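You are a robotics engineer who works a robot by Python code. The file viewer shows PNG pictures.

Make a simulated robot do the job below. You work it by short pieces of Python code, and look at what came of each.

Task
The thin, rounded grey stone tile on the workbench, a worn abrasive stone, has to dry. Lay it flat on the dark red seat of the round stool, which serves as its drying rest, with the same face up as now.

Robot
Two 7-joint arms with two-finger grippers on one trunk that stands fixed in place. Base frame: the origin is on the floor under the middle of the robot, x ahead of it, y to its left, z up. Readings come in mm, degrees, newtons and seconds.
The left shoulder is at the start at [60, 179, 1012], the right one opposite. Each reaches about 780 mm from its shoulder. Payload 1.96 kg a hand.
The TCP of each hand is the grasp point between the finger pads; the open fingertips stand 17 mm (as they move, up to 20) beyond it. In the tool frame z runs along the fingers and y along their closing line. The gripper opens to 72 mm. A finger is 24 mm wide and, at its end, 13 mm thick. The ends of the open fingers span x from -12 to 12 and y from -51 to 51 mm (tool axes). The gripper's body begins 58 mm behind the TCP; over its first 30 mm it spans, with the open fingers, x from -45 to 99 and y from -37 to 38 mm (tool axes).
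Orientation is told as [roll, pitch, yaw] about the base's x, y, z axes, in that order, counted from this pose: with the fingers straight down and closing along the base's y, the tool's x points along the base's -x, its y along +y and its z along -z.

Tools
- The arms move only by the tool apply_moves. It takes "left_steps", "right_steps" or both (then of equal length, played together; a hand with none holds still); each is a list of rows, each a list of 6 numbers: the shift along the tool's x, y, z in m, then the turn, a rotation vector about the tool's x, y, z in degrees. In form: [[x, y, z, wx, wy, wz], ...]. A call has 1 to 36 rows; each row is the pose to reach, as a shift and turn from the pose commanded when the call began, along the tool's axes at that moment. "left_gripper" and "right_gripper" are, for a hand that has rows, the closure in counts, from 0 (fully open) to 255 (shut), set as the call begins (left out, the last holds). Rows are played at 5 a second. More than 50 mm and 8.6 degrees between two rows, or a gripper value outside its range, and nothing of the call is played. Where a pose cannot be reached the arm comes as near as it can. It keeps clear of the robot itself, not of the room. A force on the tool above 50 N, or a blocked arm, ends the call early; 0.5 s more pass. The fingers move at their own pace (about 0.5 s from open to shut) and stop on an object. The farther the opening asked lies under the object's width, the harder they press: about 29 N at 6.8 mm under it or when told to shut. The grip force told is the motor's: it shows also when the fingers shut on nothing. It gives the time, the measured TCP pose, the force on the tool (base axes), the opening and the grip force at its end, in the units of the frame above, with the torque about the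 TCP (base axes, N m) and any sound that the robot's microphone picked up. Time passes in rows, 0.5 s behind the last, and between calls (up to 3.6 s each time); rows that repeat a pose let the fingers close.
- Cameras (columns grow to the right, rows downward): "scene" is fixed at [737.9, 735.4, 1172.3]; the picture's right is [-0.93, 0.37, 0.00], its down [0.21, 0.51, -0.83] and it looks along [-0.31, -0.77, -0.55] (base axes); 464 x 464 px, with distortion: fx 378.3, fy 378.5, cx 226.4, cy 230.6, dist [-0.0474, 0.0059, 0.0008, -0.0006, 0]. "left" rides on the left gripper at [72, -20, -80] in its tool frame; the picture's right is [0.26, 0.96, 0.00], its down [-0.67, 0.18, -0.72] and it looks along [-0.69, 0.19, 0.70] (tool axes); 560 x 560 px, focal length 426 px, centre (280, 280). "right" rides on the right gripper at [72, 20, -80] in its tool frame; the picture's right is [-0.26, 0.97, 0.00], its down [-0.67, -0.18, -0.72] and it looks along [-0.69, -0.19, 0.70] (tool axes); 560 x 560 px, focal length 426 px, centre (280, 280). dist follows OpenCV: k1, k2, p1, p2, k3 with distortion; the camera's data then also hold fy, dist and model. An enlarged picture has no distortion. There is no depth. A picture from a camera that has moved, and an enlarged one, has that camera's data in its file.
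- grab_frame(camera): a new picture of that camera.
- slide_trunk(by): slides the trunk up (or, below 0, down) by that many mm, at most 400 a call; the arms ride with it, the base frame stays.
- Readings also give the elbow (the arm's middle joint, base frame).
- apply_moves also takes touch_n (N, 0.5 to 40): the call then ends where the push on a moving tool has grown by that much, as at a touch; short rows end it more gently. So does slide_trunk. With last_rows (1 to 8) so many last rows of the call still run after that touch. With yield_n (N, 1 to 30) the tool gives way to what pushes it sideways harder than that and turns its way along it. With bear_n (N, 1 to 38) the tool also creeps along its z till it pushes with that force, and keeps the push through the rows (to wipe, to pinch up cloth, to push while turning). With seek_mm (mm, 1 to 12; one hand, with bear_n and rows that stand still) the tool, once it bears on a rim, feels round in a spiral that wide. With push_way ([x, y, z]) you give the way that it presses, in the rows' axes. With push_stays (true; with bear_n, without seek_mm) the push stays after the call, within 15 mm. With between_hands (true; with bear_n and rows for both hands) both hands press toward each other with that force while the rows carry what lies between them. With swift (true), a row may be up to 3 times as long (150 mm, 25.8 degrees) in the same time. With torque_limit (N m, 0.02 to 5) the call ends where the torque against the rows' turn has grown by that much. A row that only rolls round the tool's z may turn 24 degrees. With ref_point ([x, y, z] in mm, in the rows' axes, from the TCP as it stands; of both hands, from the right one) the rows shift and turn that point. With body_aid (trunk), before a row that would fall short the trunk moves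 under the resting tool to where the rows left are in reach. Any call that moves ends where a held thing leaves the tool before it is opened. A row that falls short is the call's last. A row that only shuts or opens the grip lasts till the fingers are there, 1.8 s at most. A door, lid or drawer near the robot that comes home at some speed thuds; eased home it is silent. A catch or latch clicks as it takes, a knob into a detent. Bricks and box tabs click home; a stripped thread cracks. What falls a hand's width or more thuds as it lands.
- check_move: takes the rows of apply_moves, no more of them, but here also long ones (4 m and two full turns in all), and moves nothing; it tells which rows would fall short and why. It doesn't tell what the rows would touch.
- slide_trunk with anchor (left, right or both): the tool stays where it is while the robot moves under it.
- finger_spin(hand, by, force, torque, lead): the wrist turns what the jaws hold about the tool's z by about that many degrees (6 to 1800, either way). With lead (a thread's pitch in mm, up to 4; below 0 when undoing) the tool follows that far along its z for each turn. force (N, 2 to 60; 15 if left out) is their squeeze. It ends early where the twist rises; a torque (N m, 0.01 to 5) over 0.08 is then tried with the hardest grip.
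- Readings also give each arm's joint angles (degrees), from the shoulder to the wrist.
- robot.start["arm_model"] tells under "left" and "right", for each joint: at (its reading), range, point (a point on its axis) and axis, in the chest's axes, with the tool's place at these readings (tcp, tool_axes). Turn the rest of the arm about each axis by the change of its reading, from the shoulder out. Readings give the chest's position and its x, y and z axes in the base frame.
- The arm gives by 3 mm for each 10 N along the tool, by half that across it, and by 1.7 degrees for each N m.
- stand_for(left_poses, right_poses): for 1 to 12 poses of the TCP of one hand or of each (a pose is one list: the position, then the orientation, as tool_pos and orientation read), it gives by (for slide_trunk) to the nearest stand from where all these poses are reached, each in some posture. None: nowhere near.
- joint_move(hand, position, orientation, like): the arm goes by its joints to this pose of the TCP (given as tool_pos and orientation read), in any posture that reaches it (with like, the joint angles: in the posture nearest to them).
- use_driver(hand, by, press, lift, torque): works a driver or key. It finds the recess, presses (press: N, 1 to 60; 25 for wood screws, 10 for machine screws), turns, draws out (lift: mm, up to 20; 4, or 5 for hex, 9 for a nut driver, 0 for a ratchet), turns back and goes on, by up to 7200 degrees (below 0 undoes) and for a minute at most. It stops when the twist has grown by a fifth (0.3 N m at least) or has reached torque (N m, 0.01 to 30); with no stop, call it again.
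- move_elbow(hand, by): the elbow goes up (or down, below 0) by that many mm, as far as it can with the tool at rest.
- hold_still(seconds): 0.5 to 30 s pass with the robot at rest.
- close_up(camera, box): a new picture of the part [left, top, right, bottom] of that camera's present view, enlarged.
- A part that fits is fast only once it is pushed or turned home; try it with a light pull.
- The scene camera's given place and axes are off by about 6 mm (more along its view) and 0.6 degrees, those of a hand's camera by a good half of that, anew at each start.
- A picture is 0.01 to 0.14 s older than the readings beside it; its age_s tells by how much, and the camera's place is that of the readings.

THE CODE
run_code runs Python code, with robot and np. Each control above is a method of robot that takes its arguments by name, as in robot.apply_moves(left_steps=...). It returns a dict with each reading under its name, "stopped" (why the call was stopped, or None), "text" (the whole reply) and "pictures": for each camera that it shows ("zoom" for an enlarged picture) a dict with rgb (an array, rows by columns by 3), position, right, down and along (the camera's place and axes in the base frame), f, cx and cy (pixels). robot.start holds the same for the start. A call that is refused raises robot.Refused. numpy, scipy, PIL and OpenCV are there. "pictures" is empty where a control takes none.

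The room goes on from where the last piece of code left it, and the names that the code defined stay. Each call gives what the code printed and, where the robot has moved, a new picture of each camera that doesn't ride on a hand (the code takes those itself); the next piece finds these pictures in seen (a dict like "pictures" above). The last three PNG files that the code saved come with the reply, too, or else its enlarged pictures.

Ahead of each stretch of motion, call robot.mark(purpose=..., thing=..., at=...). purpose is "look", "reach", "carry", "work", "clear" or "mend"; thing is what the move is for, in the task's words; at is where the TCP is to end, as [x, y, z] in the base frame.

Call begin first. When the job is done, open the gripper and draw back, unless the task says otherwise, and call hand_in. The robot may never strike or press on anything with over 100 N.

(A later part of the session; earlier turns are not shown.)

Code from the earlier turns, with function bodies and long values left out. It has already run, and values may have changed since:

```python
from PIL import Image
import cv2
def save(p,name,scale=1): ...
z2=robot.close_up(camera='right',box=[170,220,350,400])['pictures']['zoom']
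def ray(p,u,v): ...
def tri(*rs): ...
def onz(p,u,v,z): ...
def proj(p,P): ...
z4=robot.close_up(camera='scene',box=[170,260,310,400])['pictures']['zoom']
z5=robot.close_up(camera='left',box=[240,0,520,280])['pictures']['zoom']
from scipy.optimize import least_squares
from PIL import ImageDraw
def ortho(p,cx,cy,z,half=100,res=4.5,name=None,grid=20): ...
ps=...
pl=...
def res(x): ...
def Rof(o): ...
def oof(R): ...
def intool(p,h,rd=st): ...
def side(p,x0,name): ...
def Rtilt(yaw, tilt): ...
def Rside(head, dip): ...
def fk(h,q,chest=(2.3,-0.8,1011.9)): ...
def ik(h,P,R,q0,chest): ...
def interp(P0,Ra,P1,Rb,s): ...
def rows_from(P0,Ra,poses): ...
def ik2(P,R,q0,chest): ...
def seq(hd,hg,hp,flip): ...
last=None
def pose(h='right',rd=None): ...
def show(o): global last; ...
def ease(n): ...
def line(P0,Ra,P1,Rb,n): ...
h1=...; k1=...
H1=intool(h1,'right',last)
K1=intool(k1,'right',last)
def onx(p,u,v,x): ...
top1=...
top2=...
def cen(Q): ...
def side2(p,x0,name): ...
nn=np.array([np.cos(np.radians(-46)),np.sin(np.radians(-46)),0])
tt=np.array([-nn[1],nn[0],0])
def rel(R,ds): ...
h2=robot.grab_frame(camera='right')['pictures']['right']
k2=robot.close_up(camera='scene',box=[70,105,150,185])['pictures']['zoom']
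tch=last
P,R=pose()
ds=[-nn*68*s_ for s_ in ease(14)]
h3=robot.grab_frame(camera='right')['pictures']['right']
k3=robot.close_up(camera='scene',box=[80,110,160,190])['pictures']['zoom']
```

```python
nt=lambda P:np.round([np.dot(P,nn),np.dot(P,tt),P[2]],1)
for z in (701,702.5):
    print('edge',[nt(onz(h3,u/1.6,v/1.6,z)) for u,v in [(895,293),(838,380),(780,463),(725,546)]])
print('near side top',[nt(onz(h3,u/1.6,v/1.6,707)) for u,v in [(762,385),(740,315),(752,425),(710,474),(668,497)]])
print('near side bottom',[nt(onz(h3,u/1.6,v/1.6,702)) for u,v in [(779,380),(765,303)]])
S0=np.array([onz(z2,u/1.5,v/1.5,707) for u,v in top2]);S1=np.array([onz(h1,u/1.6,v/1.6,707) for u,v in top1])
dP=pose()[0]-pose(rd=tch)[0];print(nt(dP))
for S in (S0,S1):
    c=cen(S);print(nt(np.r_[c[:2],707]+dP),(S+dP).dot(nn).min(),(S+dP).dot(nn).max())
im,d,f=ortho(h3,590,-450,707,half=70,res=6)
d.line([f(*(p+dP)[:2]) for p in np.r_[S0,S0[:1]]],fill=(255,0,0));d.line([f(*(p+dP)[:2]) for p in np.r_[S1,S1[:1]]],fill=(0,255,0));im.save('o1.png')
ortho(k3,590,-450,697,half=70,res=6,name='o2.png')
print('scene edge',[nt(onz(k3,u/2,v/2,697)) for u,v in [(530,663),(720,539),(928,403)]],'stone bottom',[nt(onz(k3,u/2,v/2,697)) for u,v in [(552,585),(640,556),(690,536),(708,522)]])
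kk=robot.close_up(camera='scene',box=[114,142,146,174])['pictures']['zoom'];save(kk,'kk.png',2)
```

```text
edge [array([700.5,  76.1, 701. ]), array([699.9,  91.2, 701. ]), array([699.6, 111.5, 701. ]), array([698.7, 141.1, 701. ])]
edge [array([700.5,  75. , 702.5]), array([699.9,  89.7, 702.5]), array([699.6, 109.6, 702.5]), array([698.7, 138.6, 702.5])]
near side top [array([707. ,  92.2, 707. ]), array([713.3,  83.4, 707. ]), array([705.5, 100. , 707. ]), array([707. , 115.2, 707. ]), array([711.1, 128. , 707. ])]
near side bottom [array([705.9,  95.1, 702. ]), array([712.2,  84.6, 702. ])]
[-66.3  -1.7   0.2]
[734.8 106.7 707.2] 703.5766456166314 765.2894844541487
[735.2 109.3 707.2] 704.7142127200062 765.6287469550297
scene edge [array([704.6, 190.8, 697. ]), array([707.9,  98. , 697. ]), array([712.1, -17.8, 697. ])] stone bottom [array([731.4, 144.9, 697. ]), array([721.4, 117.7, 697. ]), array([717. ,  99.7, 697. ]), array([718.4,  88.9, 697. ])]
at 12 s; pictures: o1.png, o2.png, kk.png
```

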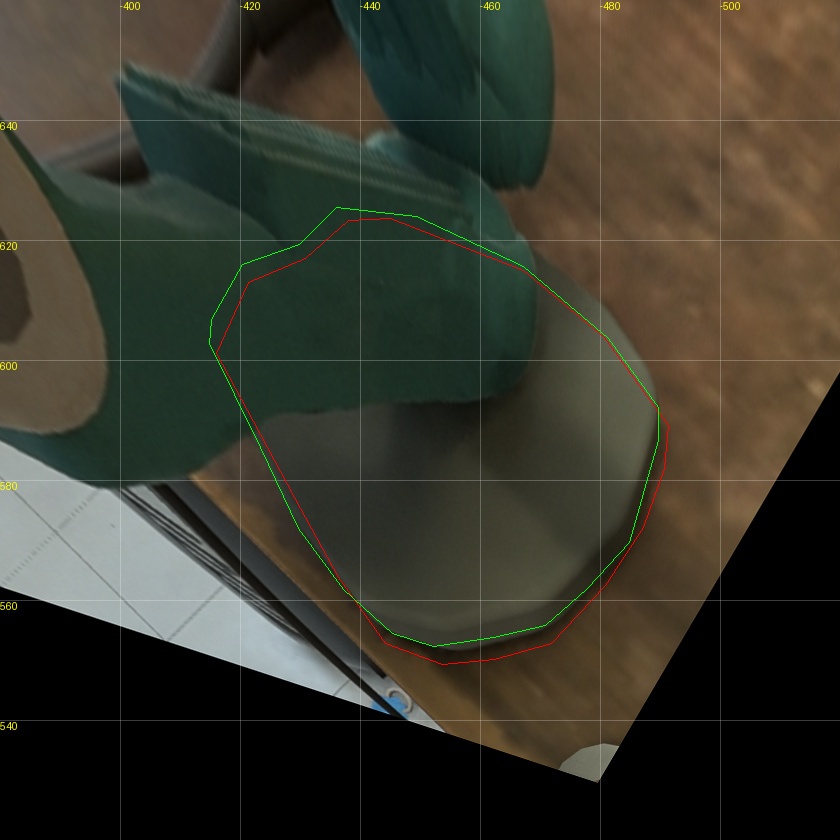

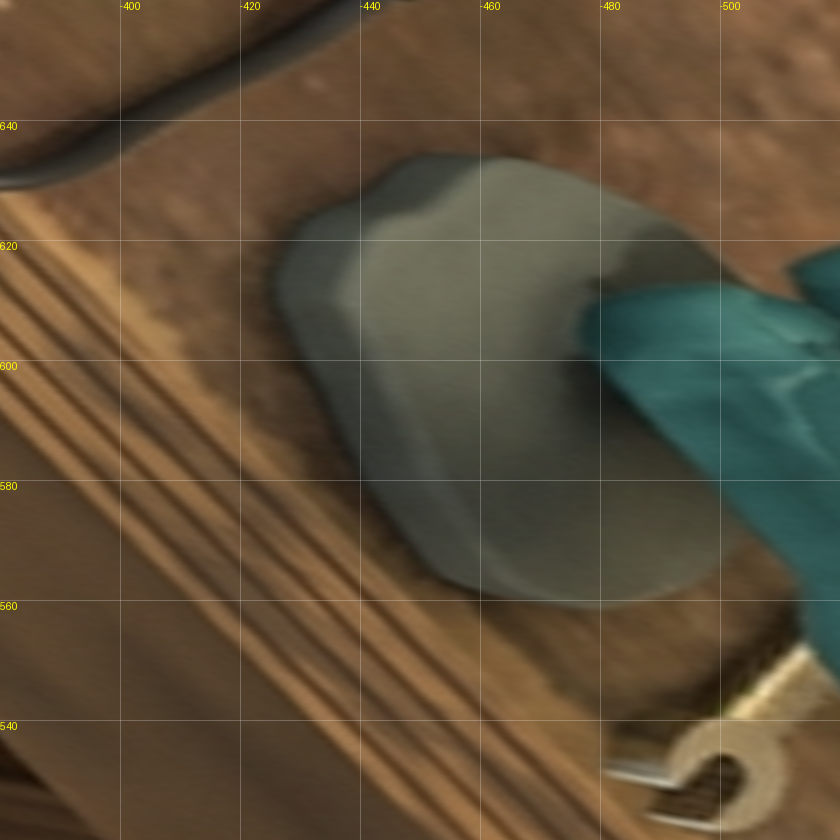

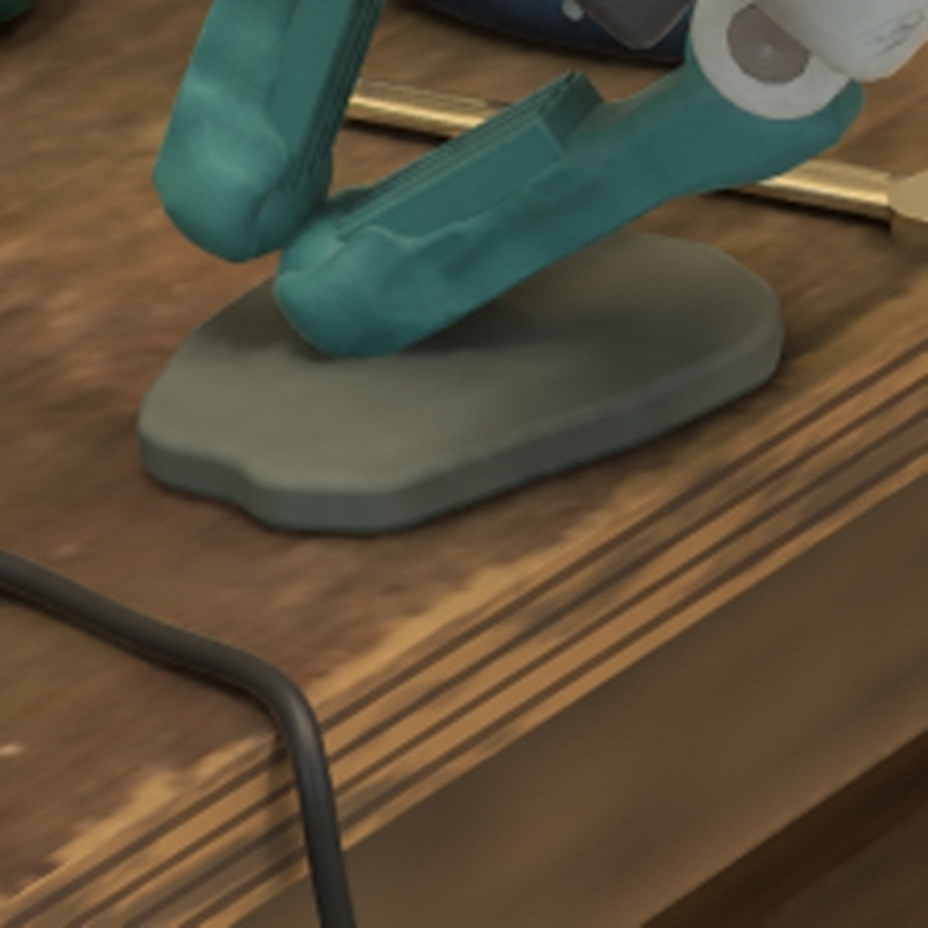

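```python
P,R=pose()
ds=[-nn*26.5*s_ for s_ in ease(8)]
show(robot.apply_moves(right_steps=rel(R,ds),bear_n=5,push_way=[float(v) for v in R.T@np.array([0,0,-1.])]))
h4=robot.grab_frame(camera='right')['pictures']['right'];save(h4,'h4.png',1.6)
k4=robot.close_up(camera='scene',box=[108,130,158,180])['pictures']['zoom'];save(k4,'k4.png',2)
print(nt(pose()[0]-pose(rd=tch)[0]))
```

```text
stopped None
t 14.2
right_tool_pos [575.9, -439.3, 726.2]
right_orientation [-43.2, 0.0, 61.8]
right_contact_force [0.7, -1.8, 3.2]
right_torque [0.01, -0.03, 0.02]
right_gripper_width 0.2
right_finger_force 26.7
right_joint angles [26.5, 38.3, 0.3, 94.5, -20.7, 4.2, -68.2]
right_elbow [230.5, -265.7, 1052.3]
left_tool_pos [434.7, -17.2, 738.3]
chest position [0.6, -0.9, 860.5]
right joints allow a turn about the tool's z of [330.0, -150.0]
[-93.6  -1.8  -0.3]
at 14 s; pictures: scene, h4.png, k4.png
```

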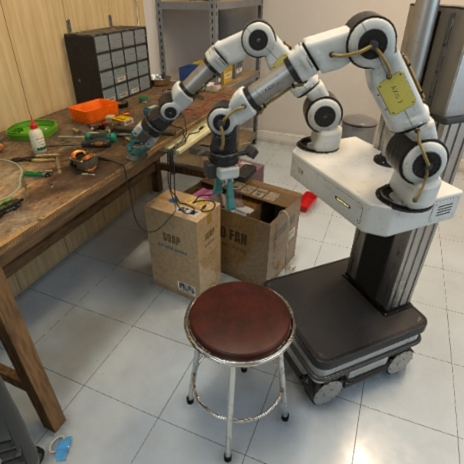

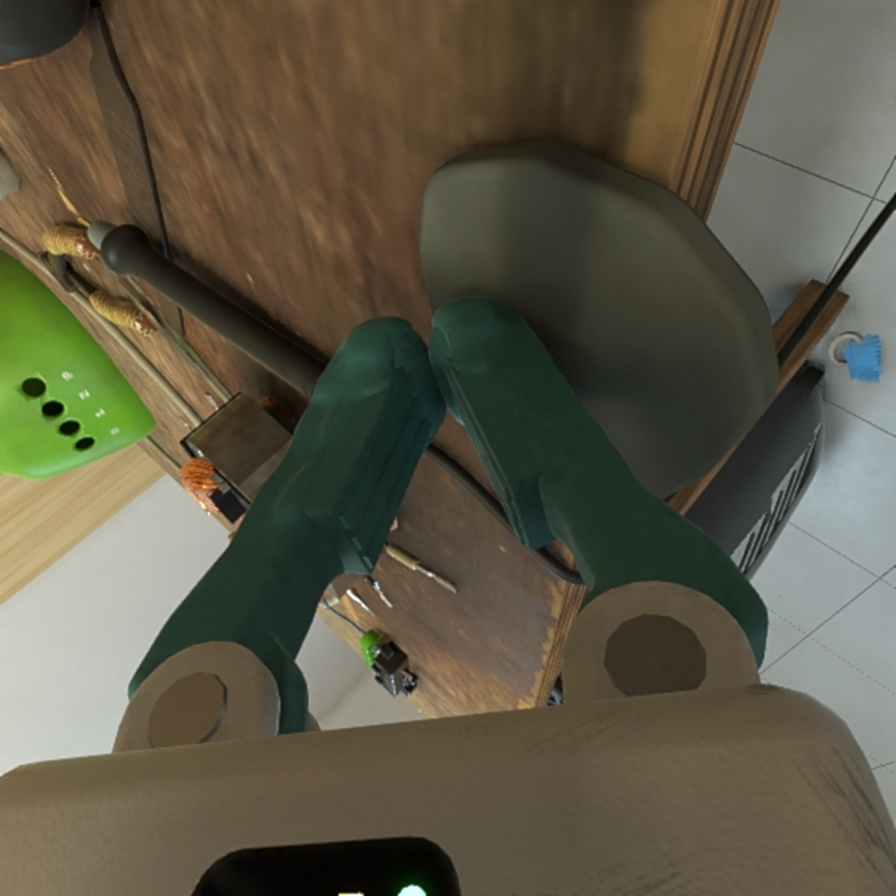

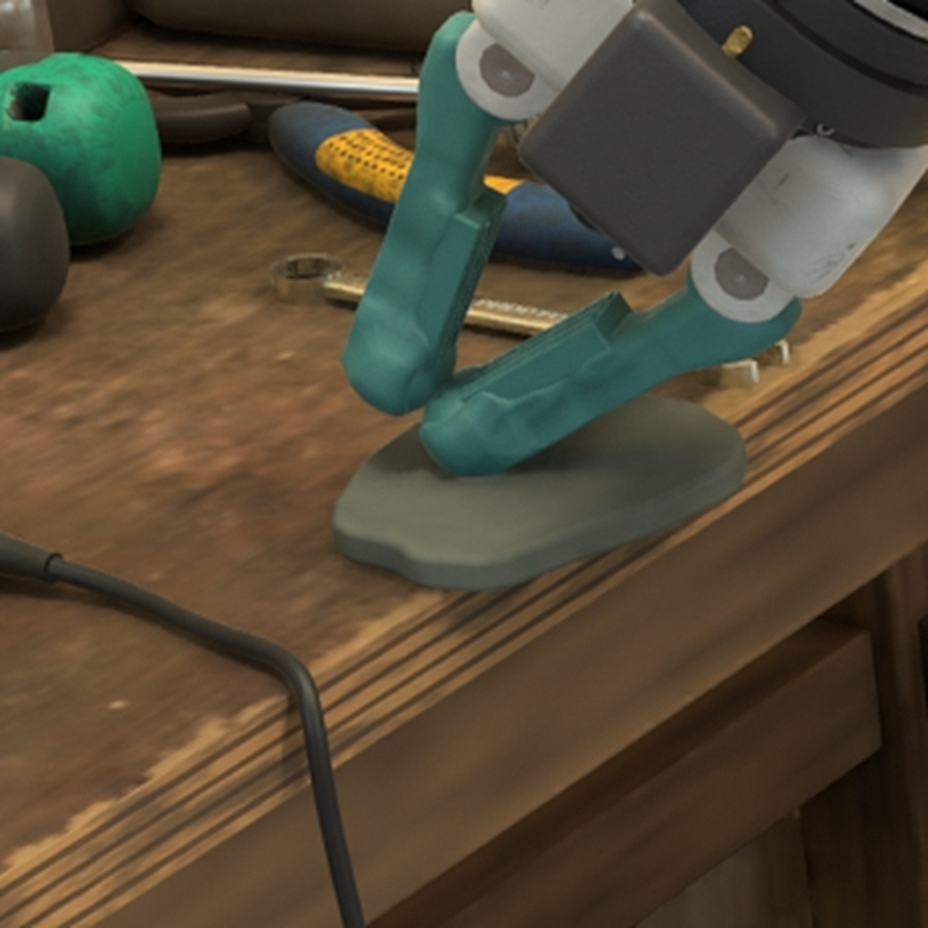

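```python
from scipy.interpolate import PchipInterpolator
W=lambda n_,t_,z:n_*nn+t_*tt+np.array([0,0,z])
def spl(wps,n,ez=ease):
    A=np.array([np.r_[P,h,d] for P,h,d in wps],float)
    L=np.r_[0,np.cumsum(np.linalg.norm(np.diff(A,axis=0)*[1,1,1,3,3],axis=1))]
    f=PchipInterpolator(L/L[-1],A)
    return [(a[:3],Rside(a[3],a[4])) for a in f(ez(n))]
P,R=pose();print(nt(P))
a=spl([(P,-28.2,46.8),(P+[0,0,12],-28,46),(W(695,107,748),-28,36),(W(668,105,744),-29,26)],8)
b=spl([(W(668,105,744),-29,26),(W(645,104,722),-37,10),(W(650,104,704.5),-46,0)],9)
c=robot.check_move(right_steps=rows_from(P,R,a+b+[(W(680,104,704.5),Rside(-46,0))]));print(c['text'])
if 'every row' in c['text']:
    robot.mark(purpose='reach',thing='grey stone tile',at=[float(v) for v in W(680,104,704.5).round(0)])
    show(robot.apply_moves(right_steps=rows_from(P,R,a)))
    cmd=a[-1]
    h5=robot.grab_frame(camera='right')['pictures']['right'];save(h5,'h5.png',1.6)
    if last['stopped'] is None:
        show(robot.apply_moves(right_steps=rows_from(*cmd,b),right_gripper=165));cmd=b[-1]
    h6=robot.grab_frame(camera='right')['pictures']['right'];save(h6,'h6.png',1.6)
    k6=robot.close_up(camera='scene',box=[115,130,175,190])['pictures']['zoom'];save(k6,'k6.png',2)
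    print(nt(pose()[0]))
```

```text
[716.1 109.1 726.2]
every row is in reach
stopped None
t 16.1
right_tool_pos [541.2, -406.9, 741.8]
right_orientation [-63.8, 0.2, 60.9]
right_contact_force [-0.7, 0.3, -0.4]
right_torque [-0.01, 0.03, -0.02]
right_gripper_width 0.2
right_finger_force 27.1
right_joint angles [0.4, 33.8, -26.0, 117.6, -0.7, -31.7, -74.1]
right_elbow [235.1, -195.8, 1068.0]
left_tool_pos [434.8, -17.0, 738.3]
chest position [0.8, -0.7, 860.6]
right joints allow a turn about the tool's z of [360.0, -180.0]
stopped None
t 18.5
right_tool_pos [525.9, -393.5, 701.8]
right_orientation [-89.8, 0.0, 44.3]
right_contact_force [-0.9, -0.2, 0.4]
right_torque [0.02, -0.03, 0.01]
right_gripper_width 24.5
right_finger_force 0.0
right_joint angles [-9.7, 56.0, -23.8, 114.1, 42.5, -67.9, -83.5]
right_elbow [300.0, -150.9, 986.1]
left_tool_pos [434.7, -16.9, 738.3]
chest position [0.9, -0.6, 860.6]
right joints allow a turn about the tool's z of [360.0, -110.0]
[648.4 105.  701.8]
at 18 s; pictures: scene, h5.png, h6.png, k6.png
```

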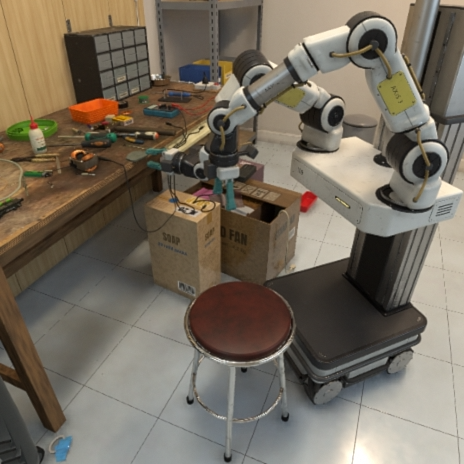

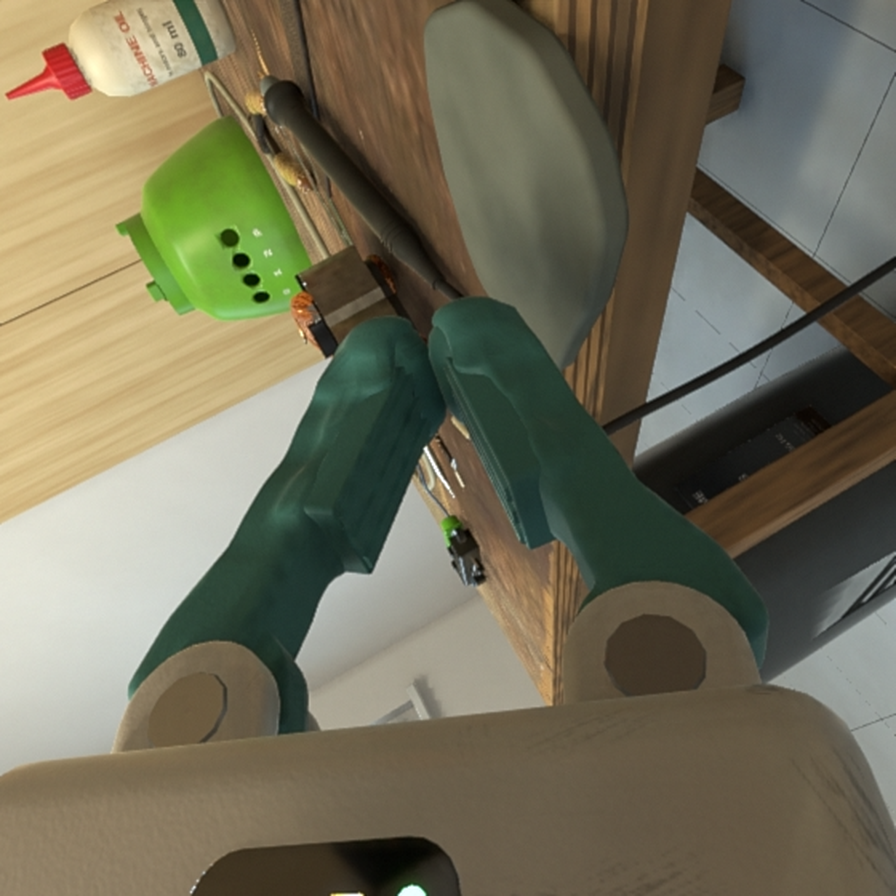

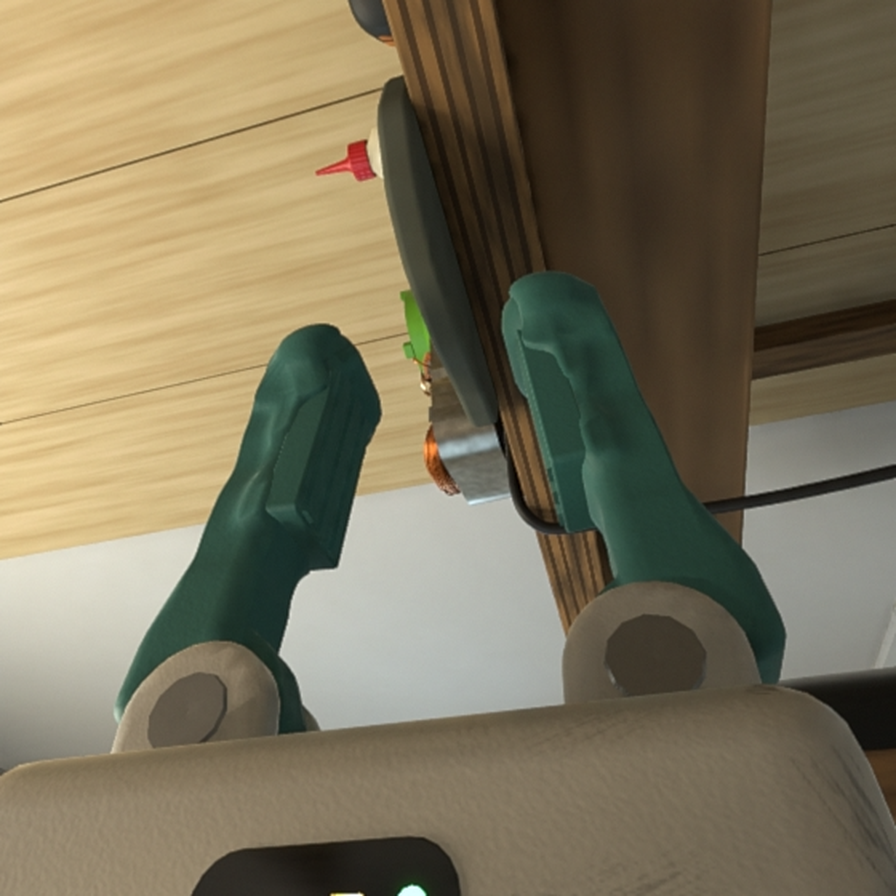

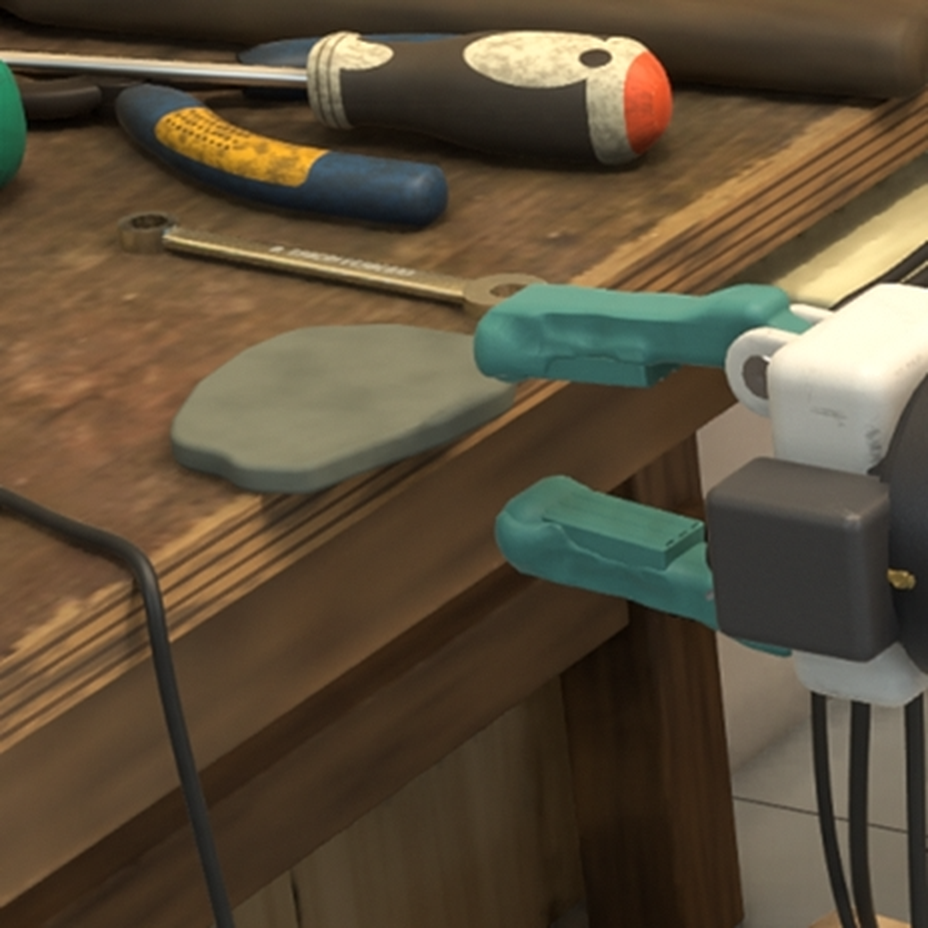

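```python
def onn(p,u,v,n_):
    o,d=ray(p,u,v);return nt(o+d*(n_-o@nn)/(d@nn))
print('bench top edge',[onn(h6,u/1.6,v/1.6,700) for u,v in [(382,0),(403,75),(500,420)]])
print('bench board bottom',[onn(h6,u/1.6,v/1.6,700) for u,v in [(495,0),(543,262),(606,580)]])
print('stone near',[onn(h6,u/1.6,v/1.6,679) for u,v in [(404,268),(436,262),(415,303),(446,298)]])
def plane(p,a,b,k=1.6):
    o,d1=ray(p,a[0]/k,a[1]/k);_,d2=ray(p,b[0]/k,b[1]/k);N=np.cross(d1,d2);N/=np.linalg.norm(N);return N,N@o
pls=[plane(h3,(895,293),(725,546)),plane(h4,(721,0),(678,192)),plane(h6,(382,0),(500,420)),plane(z2,(408,0),(840,203),1.5)]
A=np.array([p[0] for p in pls]+[tt*10]);B=np.array([p[1] for p in pls]+[1050]);x=np.linalg.lstsq(A,B,rcond=None)[0];print(nt(x),A@x-B)
H6=intool(h6,'right',last);print(H6['position'],onx(H6,187/1.6,708/1.6,10),onx(H6,656/1.6,656/1.6,10))
hz=robot.close_up(camera='right',box=[170,40,420,290])['pictures']['zoom'];save(hz,'hz.png',1.6)
```

```text
bench top edge [array([700. ,  57.1, 702.6]), array([700. ,  68.9, 702.8]), array([700. , 156.3, 703.6])]
bench board bottom [array([700. ,  62. , 684.5]), array([700. , 112.3, 684.8]), array([700. , 241.3, 683.9])]
stone near [array([679. ,  94. , 709.6]), array([679. ,  94.4, 703.6]), array([679. , 101.8, 709.9]), array([679. , 102.3, 703.9])]
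[698.2 105.  702.1] [-1.50881937e+00  8.66459175e-01 -7.35067902e-01  7.50135566e-01
 -1.40944753e-03]
[ 73.11469     17.48114213 -80.51094197] [ 10.  -29.1 -49. ] [ 10.   20.8 -49.4]
at 18 s; pictures: hz.png
```

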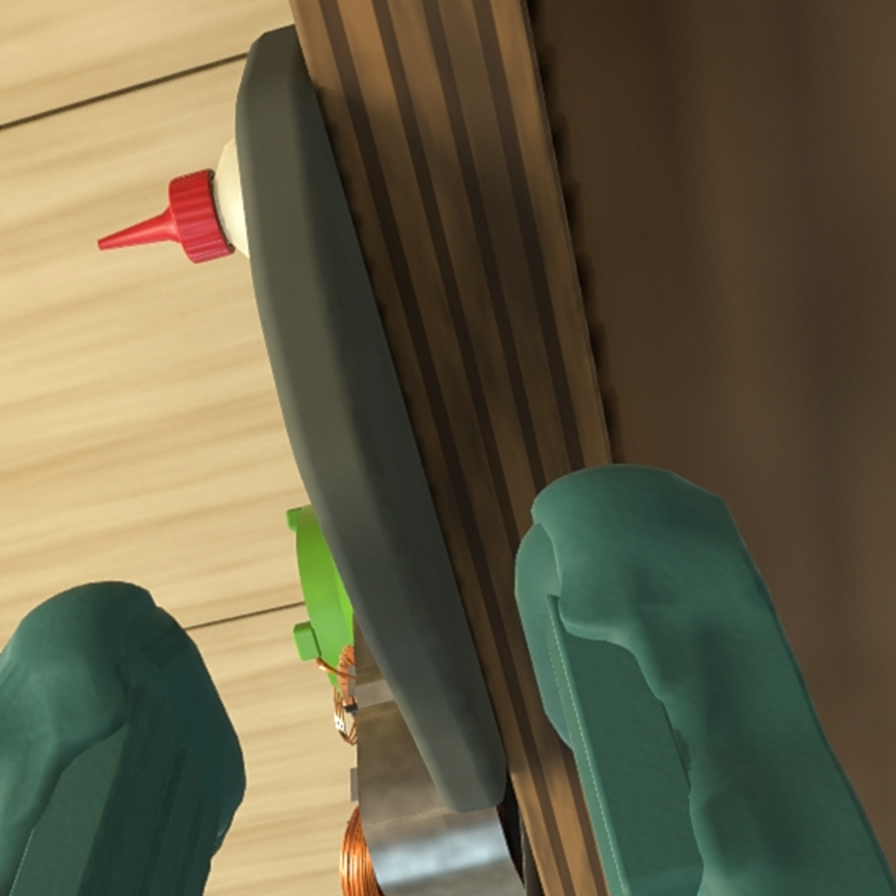

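```python
print(onx(H6,430/1.6,345/1.6,8),onx(H6,445/1.6,405/1.6,-8))
P,R=pose()
ds=[(nn*29.5+np.array([0,0,0.5])+tt*0.5)*s_ for s_ in ease(9)]
show(robot.apply_moves(right_steps=rel(cmd[1],ds),touch_n=3))
h7=robot.grab_frame(camera='right')['pictures']['right'];save(h7,'h7.png',1.6)
k7=robot.close_up(camera='scene',box=[120,138,165,183])['pictures']['zoom'];save(k7,'k7.png',2)
print(nt(pose()[0]))
```

```text
[ 8.  -3.4  9.8] [-8.  -5.2 12.7]
stopped None
t 20.5
right_tool_pos [545.6, -415.7, 703.6]
right_orientation [-89.9, -0.1, 44.3]
right_contact_force [0.5, 0.5, 0.3]
right_torque [-0.02, 0.04, 0.01]
right_gripper_width 24.5
right_finger_force 0.1
right_joint angles [-7.1, 58.3, -24.9, 108.0, 40.9, -64.3, -84.1]
right_elbow [307.9, -164.8, 977.5]
left_tool_pos [434.7, -16.9, 738.3]
chest position [0.9, -0.6, 860.6]
right joints allow a turn about the tool's z of [360.0, -110.0]
[678.  103.7 703.6]
at 20 s; pictures: scene, h7.png, k7.png
```

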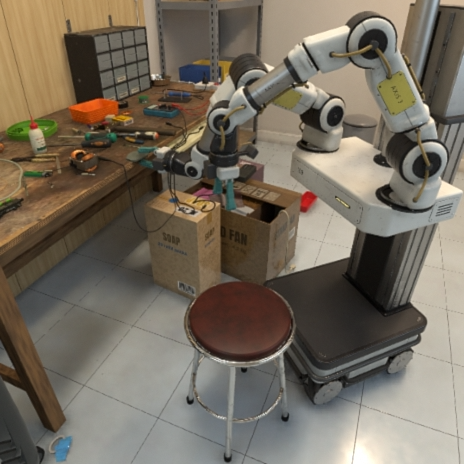

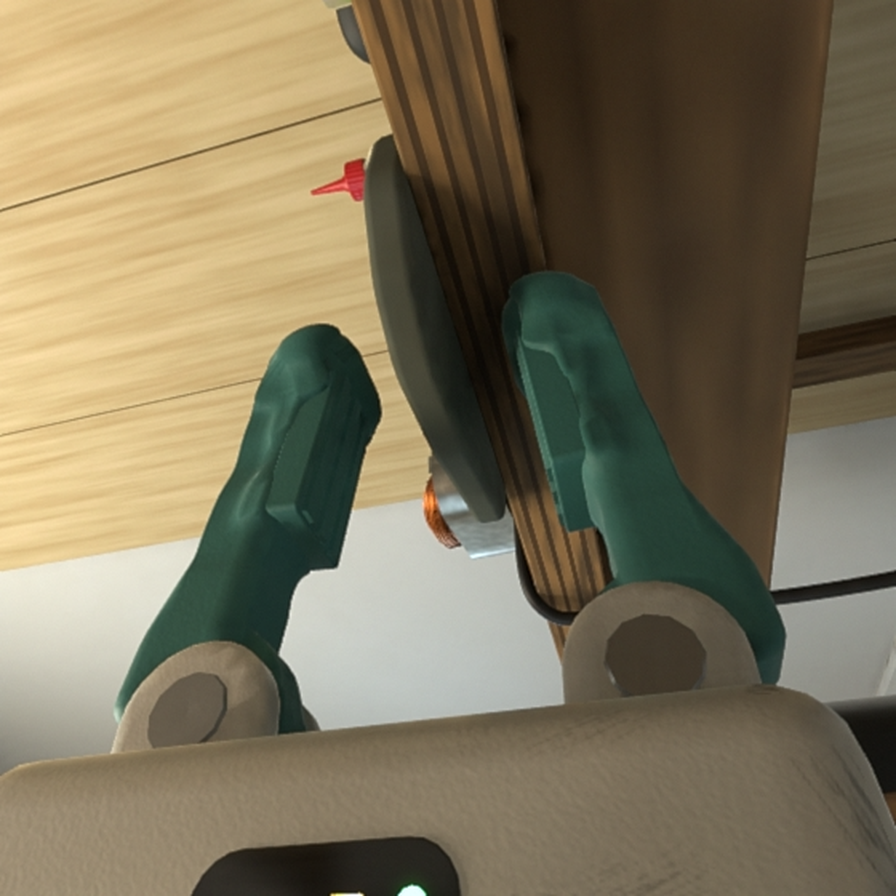

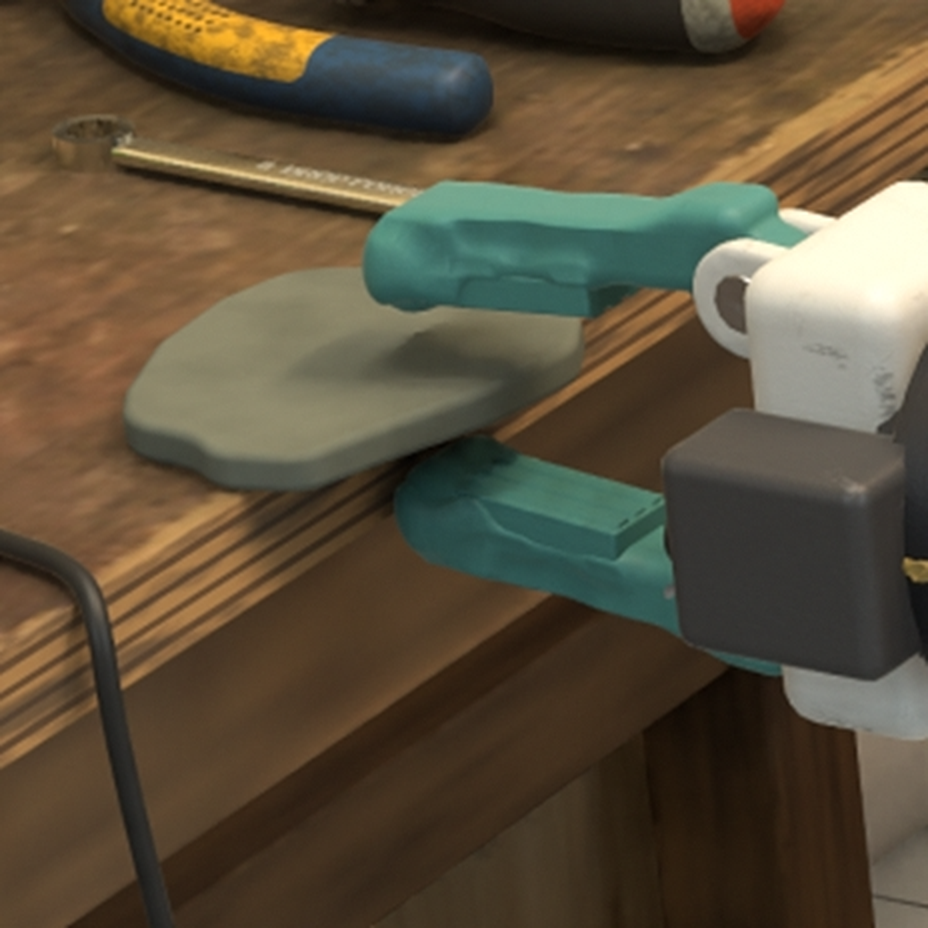

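```python
show(robot.apply_moves(right_steps=[[0,0,0,0,0,0]],right_gripper=255))
h8=robot.grab_frame(camera='right')['pictures']['right'];save(h8,'h8.png',1.6)
k8=robot.close_up(camera='scene',box=[120,138,165,183])['pictures']['zoom'];save(k8,'k8.png',2)
l8=robot.grab_frame(camera='left')['pictures']['left'];save(l8,'l8.png',1.6)
print(nt(pose()[0]))
```

```text
stopped None
t 21.2
right_tool_pos [547.0, -415.5, 704.5]
right_orientation [-89.8, -0.1, 44.2]
right_contact_force [0.2, -0.3, 0.0]
right_torque [-0.03, -0.01, 0.0]
right_gripper_width 6.9
right_finger_force 28.8
right_joint angles [-7.0, 58.4, -24.9, 107.8, 40.8, -64.1, -84.2]
right_elbow [303.7, -162.7, 976.8]
left_tool_pos [434.5, -15.7, 738.3]
chest position [1.0, -0.6, 860.6]
left_mean force [-0.19, 0.47, -0.05]
right_mean force [-0.11, 0.6, 0.54]
right joints allow a turn about the tool's z of [360.0, -110.0]
[678.9 104.8 704.5]
at 21 s; pictures: scene, h8.png, k8.png, l8.png
```

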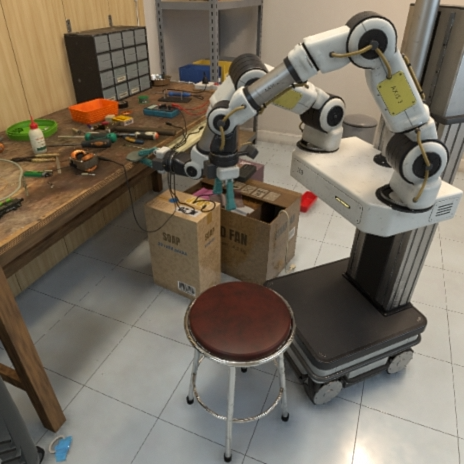

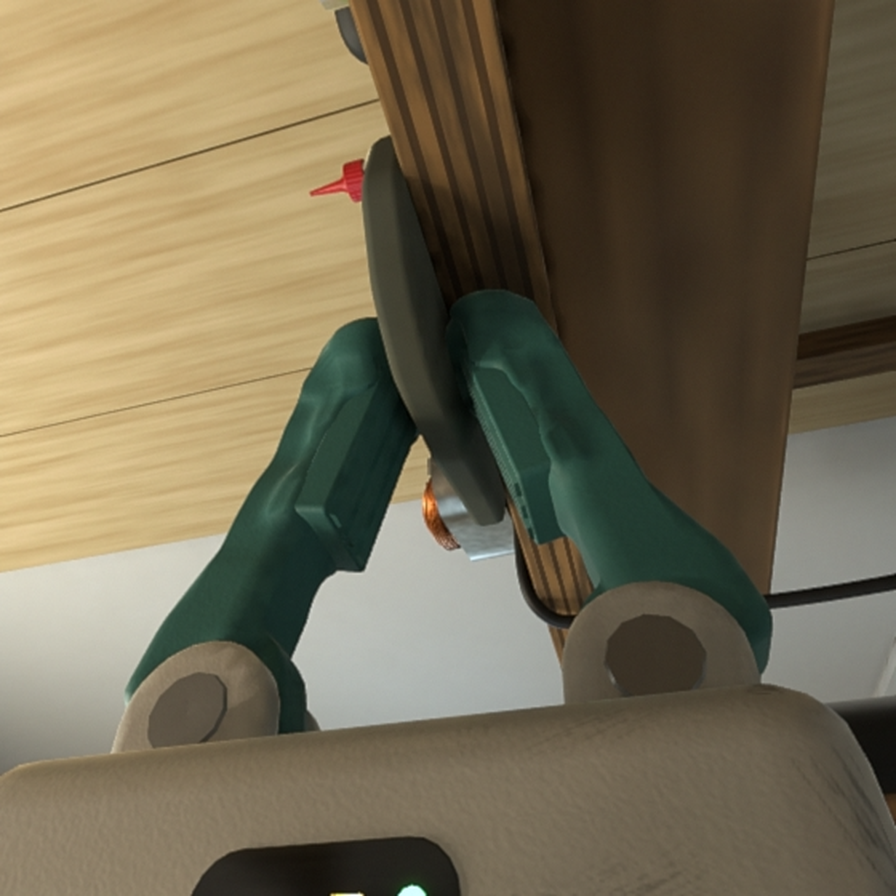

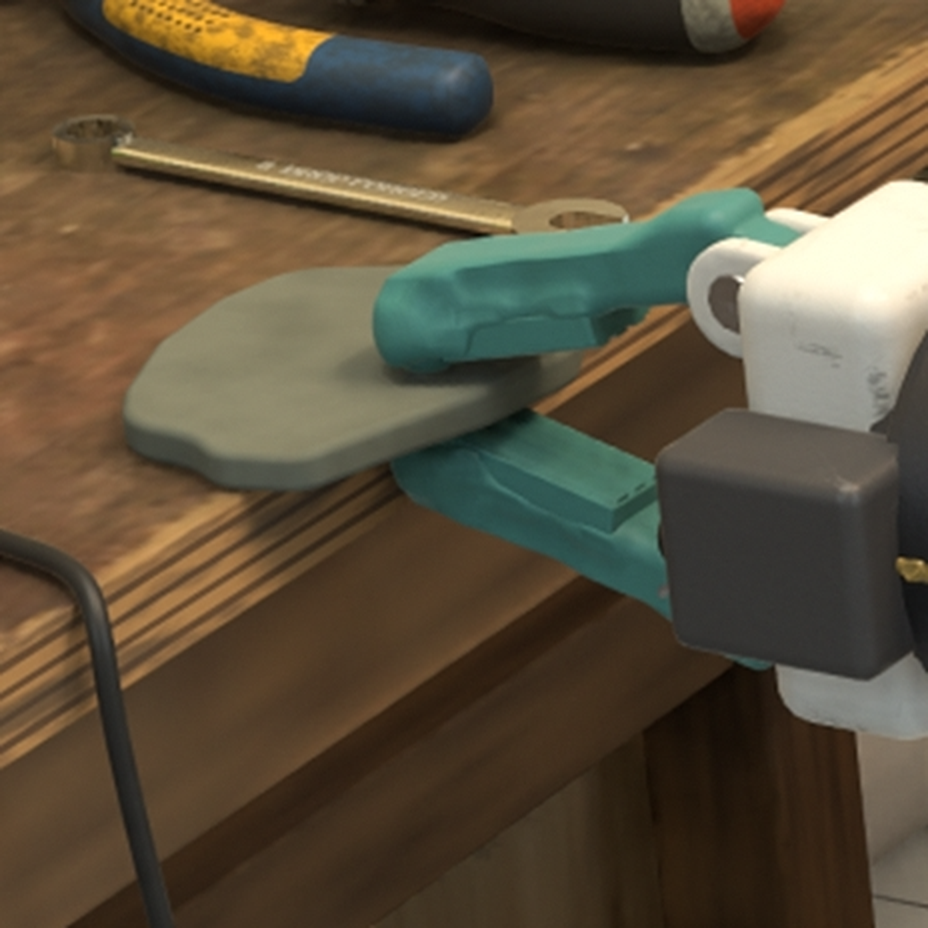

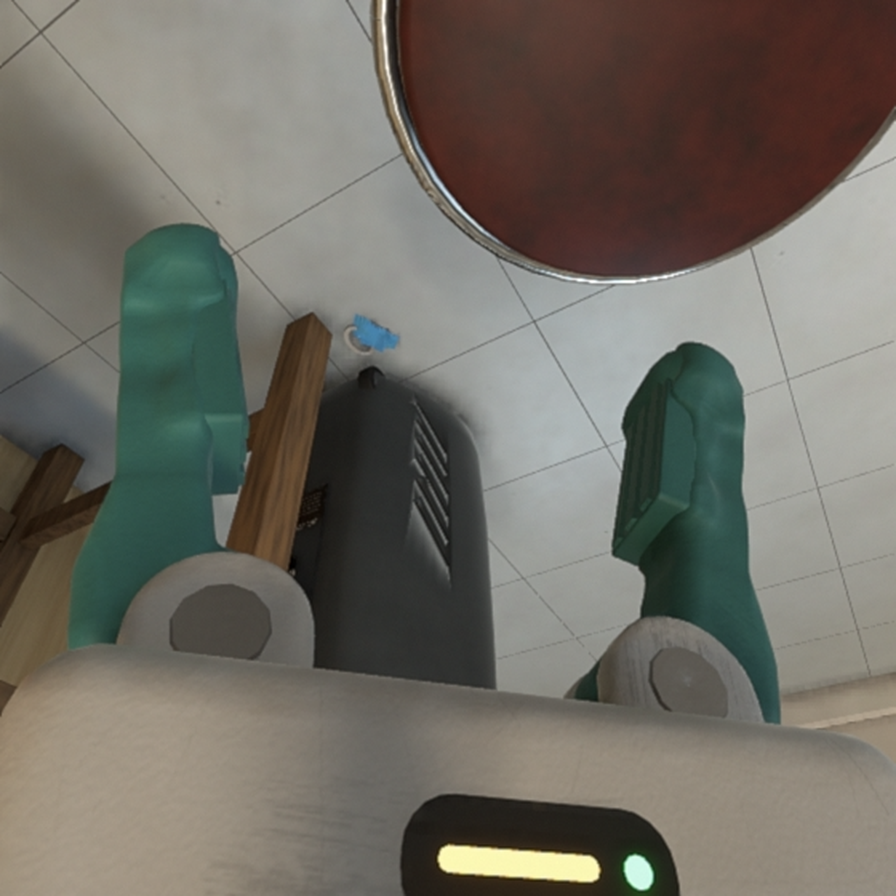

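```python
pl8=[(372,20),(380,90),(402,153),(440,212),(497,257),(555,279),(615,285),(690,274),(752,248),(820,200),(890,130)]
def res(x,sets):
    o=[]
    for p,pts,k in sets:
        for u,v in pts:
            O,D=ray(p,u/k,v/k)
            t=np.linspace(0,2*np.pi,7200)
            C=np.stack([x[0]+x[3]*np.cos(t),x[1]+x[3]*np.sin(t),np.full(t.size,x[2])],-1)
            dist=np.linalg.norm(np.cross(C-O,D),axis=1).min()
            Pq=onz(p,u/k,v/k,x[2]);sg=np.sign(np.hypot(Pq[0]-x[0],Pq[1]-x[1])-x[3])
            o.append(sg*dist-6)
    return o
for sets in ([(z5,pl,1.5),(l8,pl8,1.6)],[(z4,ps,2),(z5,pl,1.5),(l8,pl8,1.6)]):
    f=least_squares(res,[446,98,430,132],args=(sets,),diff_step=1e-3);print(f.x,np.abs(f.fun).max())
print('dark spots',tri(ray(z4,150/2,378/2),ray(z5,240/1.5,246/1.5)))
P,R=pose();PL,RL=pose('left')
hp=30;u=np.array([np.cos(np.radians(hp)),np.sin(np.radians(hp)),0])
C=np.array([440,96,450.])
Ph=C-20*u+[0,0,70]
car=spl([(W(640,105,722),-45,0),(np.array([500,-250,690]),-22,4),(np.array([475,-70,590]),8,15),(Ph,hp,24)],24)
lift=spl([(P,-45.8,0),(P+[0,0,10]-2*nn,-45.8,0),(W(640,105,722),-45,0)],6)
print(robot.check_move(right_steps=rows_from(P,R,lift+car+[(Ph-[0,0,45],Rside(hp,24)),(Ph-[0,0,45]-40*u,Rside(hp,48))]))['text'])
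for PLt,yaw in [([400,300,770],25),([380,340,770],30)]:
    lp=line(PL,RL,PLt,Rof([0,0,yaw]),18)
    lp=[(PL,RL)]*6+lp+[lp[-1]]*8
    print(robot.check_move(right_steps=rows_from(P,R,lift+car+[(Ph-[0,0,45],Rside(hp,24)),(Ph-[0,0,45]-40*u,Rside(hp,48))]),left_steps=rows_from(PL,RL,lp))['text'])
```

```text
[431.39656324  94.7810143  424.00836056 141.54087883] 1.2925371530136287
[438.79735737  95.38239707 419.15375465 139.89036413] 6.950568105594169
dark spots (array([553.4,  60. , 437.1]), [8.8, 8.8])
every row is in reach
every row is in reach
every row is in reach
at 21 s; pictures: scene
```

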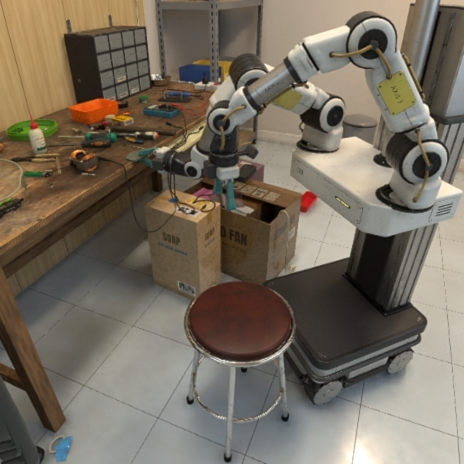

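```python
C=np.array([436,95,448.])
def segd(a,b,c,d):
    s_=np.linspace(0,1,40)[:,None];A=a+(b-a)*s_;B=c+(d-c)*s_
    return np.linalg.norm(A[:,None]-B[None],axis=2).min()
ch=np.array(last['chest position']);Lp=fk('left',last['left_joint angles'],ch)[0]
for hp in (20,30,40):
    u=np.array([np.cos(np.radians(hp)),np.sin(np.radians(hp)),0]);Ph=C-20*u+[0,0,70]
    car=spl([(W(640,105,722),-45,0),(np.array([500,-250,690]),-20,4),(np.array([475,-70,590]),hp-20,15),(Ph,hp,24)],22)
    end=[(Ph-[0,0,45],Rside(hp,24)),(Ph-[0,0,45]-30*u,Rside(hp,48)),(Ph+[0,0,70]-70*u,Rside(hp,48))]
    print(hp,robot.check_move(right_steps=rows_from(P,R,lift+car+end))['text'])
    q=np.array(last['right_joint angles']);out=[]
    for Pq,Rq in lift+car+end:
        q,err=ik('right',Pq,Rq,q,ch);p=fk('right',q,ch)[0]
        out.append((round(segd(p[3],p[5],np.array([435,-16,830.]),np.array([350,-38,828.]))),round(segd(p[3],p[5],Lp[3],Lp[5]))))
    print(out[4::2])
```

```text
20 every row is in reach
[(168, 190), (165, 189), (158, 185), (147, 178), (129, 165), (106, 146), (81, 125), (68, 111), (74, 108), (88, 112), (102, 119), (110, 124), (110, 156), (132, 125)]
30 every row is in reach
[(168, 190), (165, 189), (157, 185), (144, 176), (128, 164), (109, 146), (89, 127), (72, 114), (69, 109), (78, 112), (91, 118), (99, 122), (101, 154), (114, 128)]
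40 every row is in reach
[(168, 190), (165, 189), (156, 184), (142, 175), (126, 163), (112, 146), (96, 129), (77, 116), (66, 112), (69, 113), (80, 119), (88, 123), (92, 154), (96, 129)]
at 21 s; pictures: scene
```

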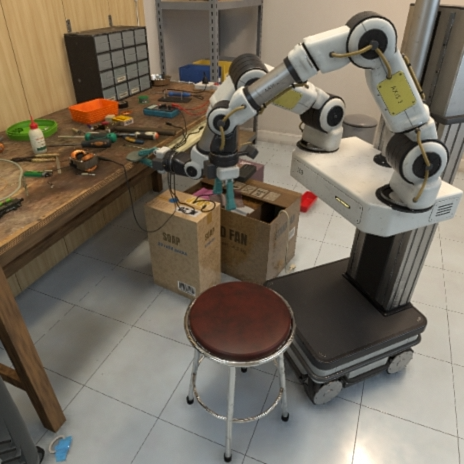

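```python
hp=30;u=np.array([np.cos(np.radians(hp)),np.sin(np.radians(hp)),0]);Ph=C-20*u+[0,0,65]
robot.mark(purpose='carry',thing='grey stone tile',at=[float(v) for v in (C-20*u+[0,0,28]).round(0)])
P,R=pose()
ds=[np.array([0,0,18.])*s_-nn*5*s_**2 for s_ in ease(5)]
show(robot.apply_moves(right_steps=rel(R,ds)))
h9=robot.grab_frame(camera='right')['pictures']['right'];save(h9,'h9.png',1.6)
k9=robot.close_up(camera='scene',box=[118,132,168,182])['pictures']['zoom'];save(k9,'k9.png',2)
```

```text
stopped None
t 22.6
right_tool_pos [543.8, -412.0, 721.5]
right_orientation [-89.8, -0.1, 44.2]
right_contact_force [0.5, 0.0, -0.1]
right_torque [0.01, -0.01, 0.0]
right_gripper_width 6.9
right_finger_force 28.6
right_joint angles [-8.2, 54.5, -25.8, 110.8, 40.4, -63.4, -85.0]
right_elbow [295.7, -157.6, 995.3]
left_tool_pos [434.5, -15.7, 738.4]
chest position [0.9, -0.7, 860.6]
right joints allow a turn about the tool's z of [360.0, -110.0]
at 23 s; pictures: scene, h9.png, k9.png
```

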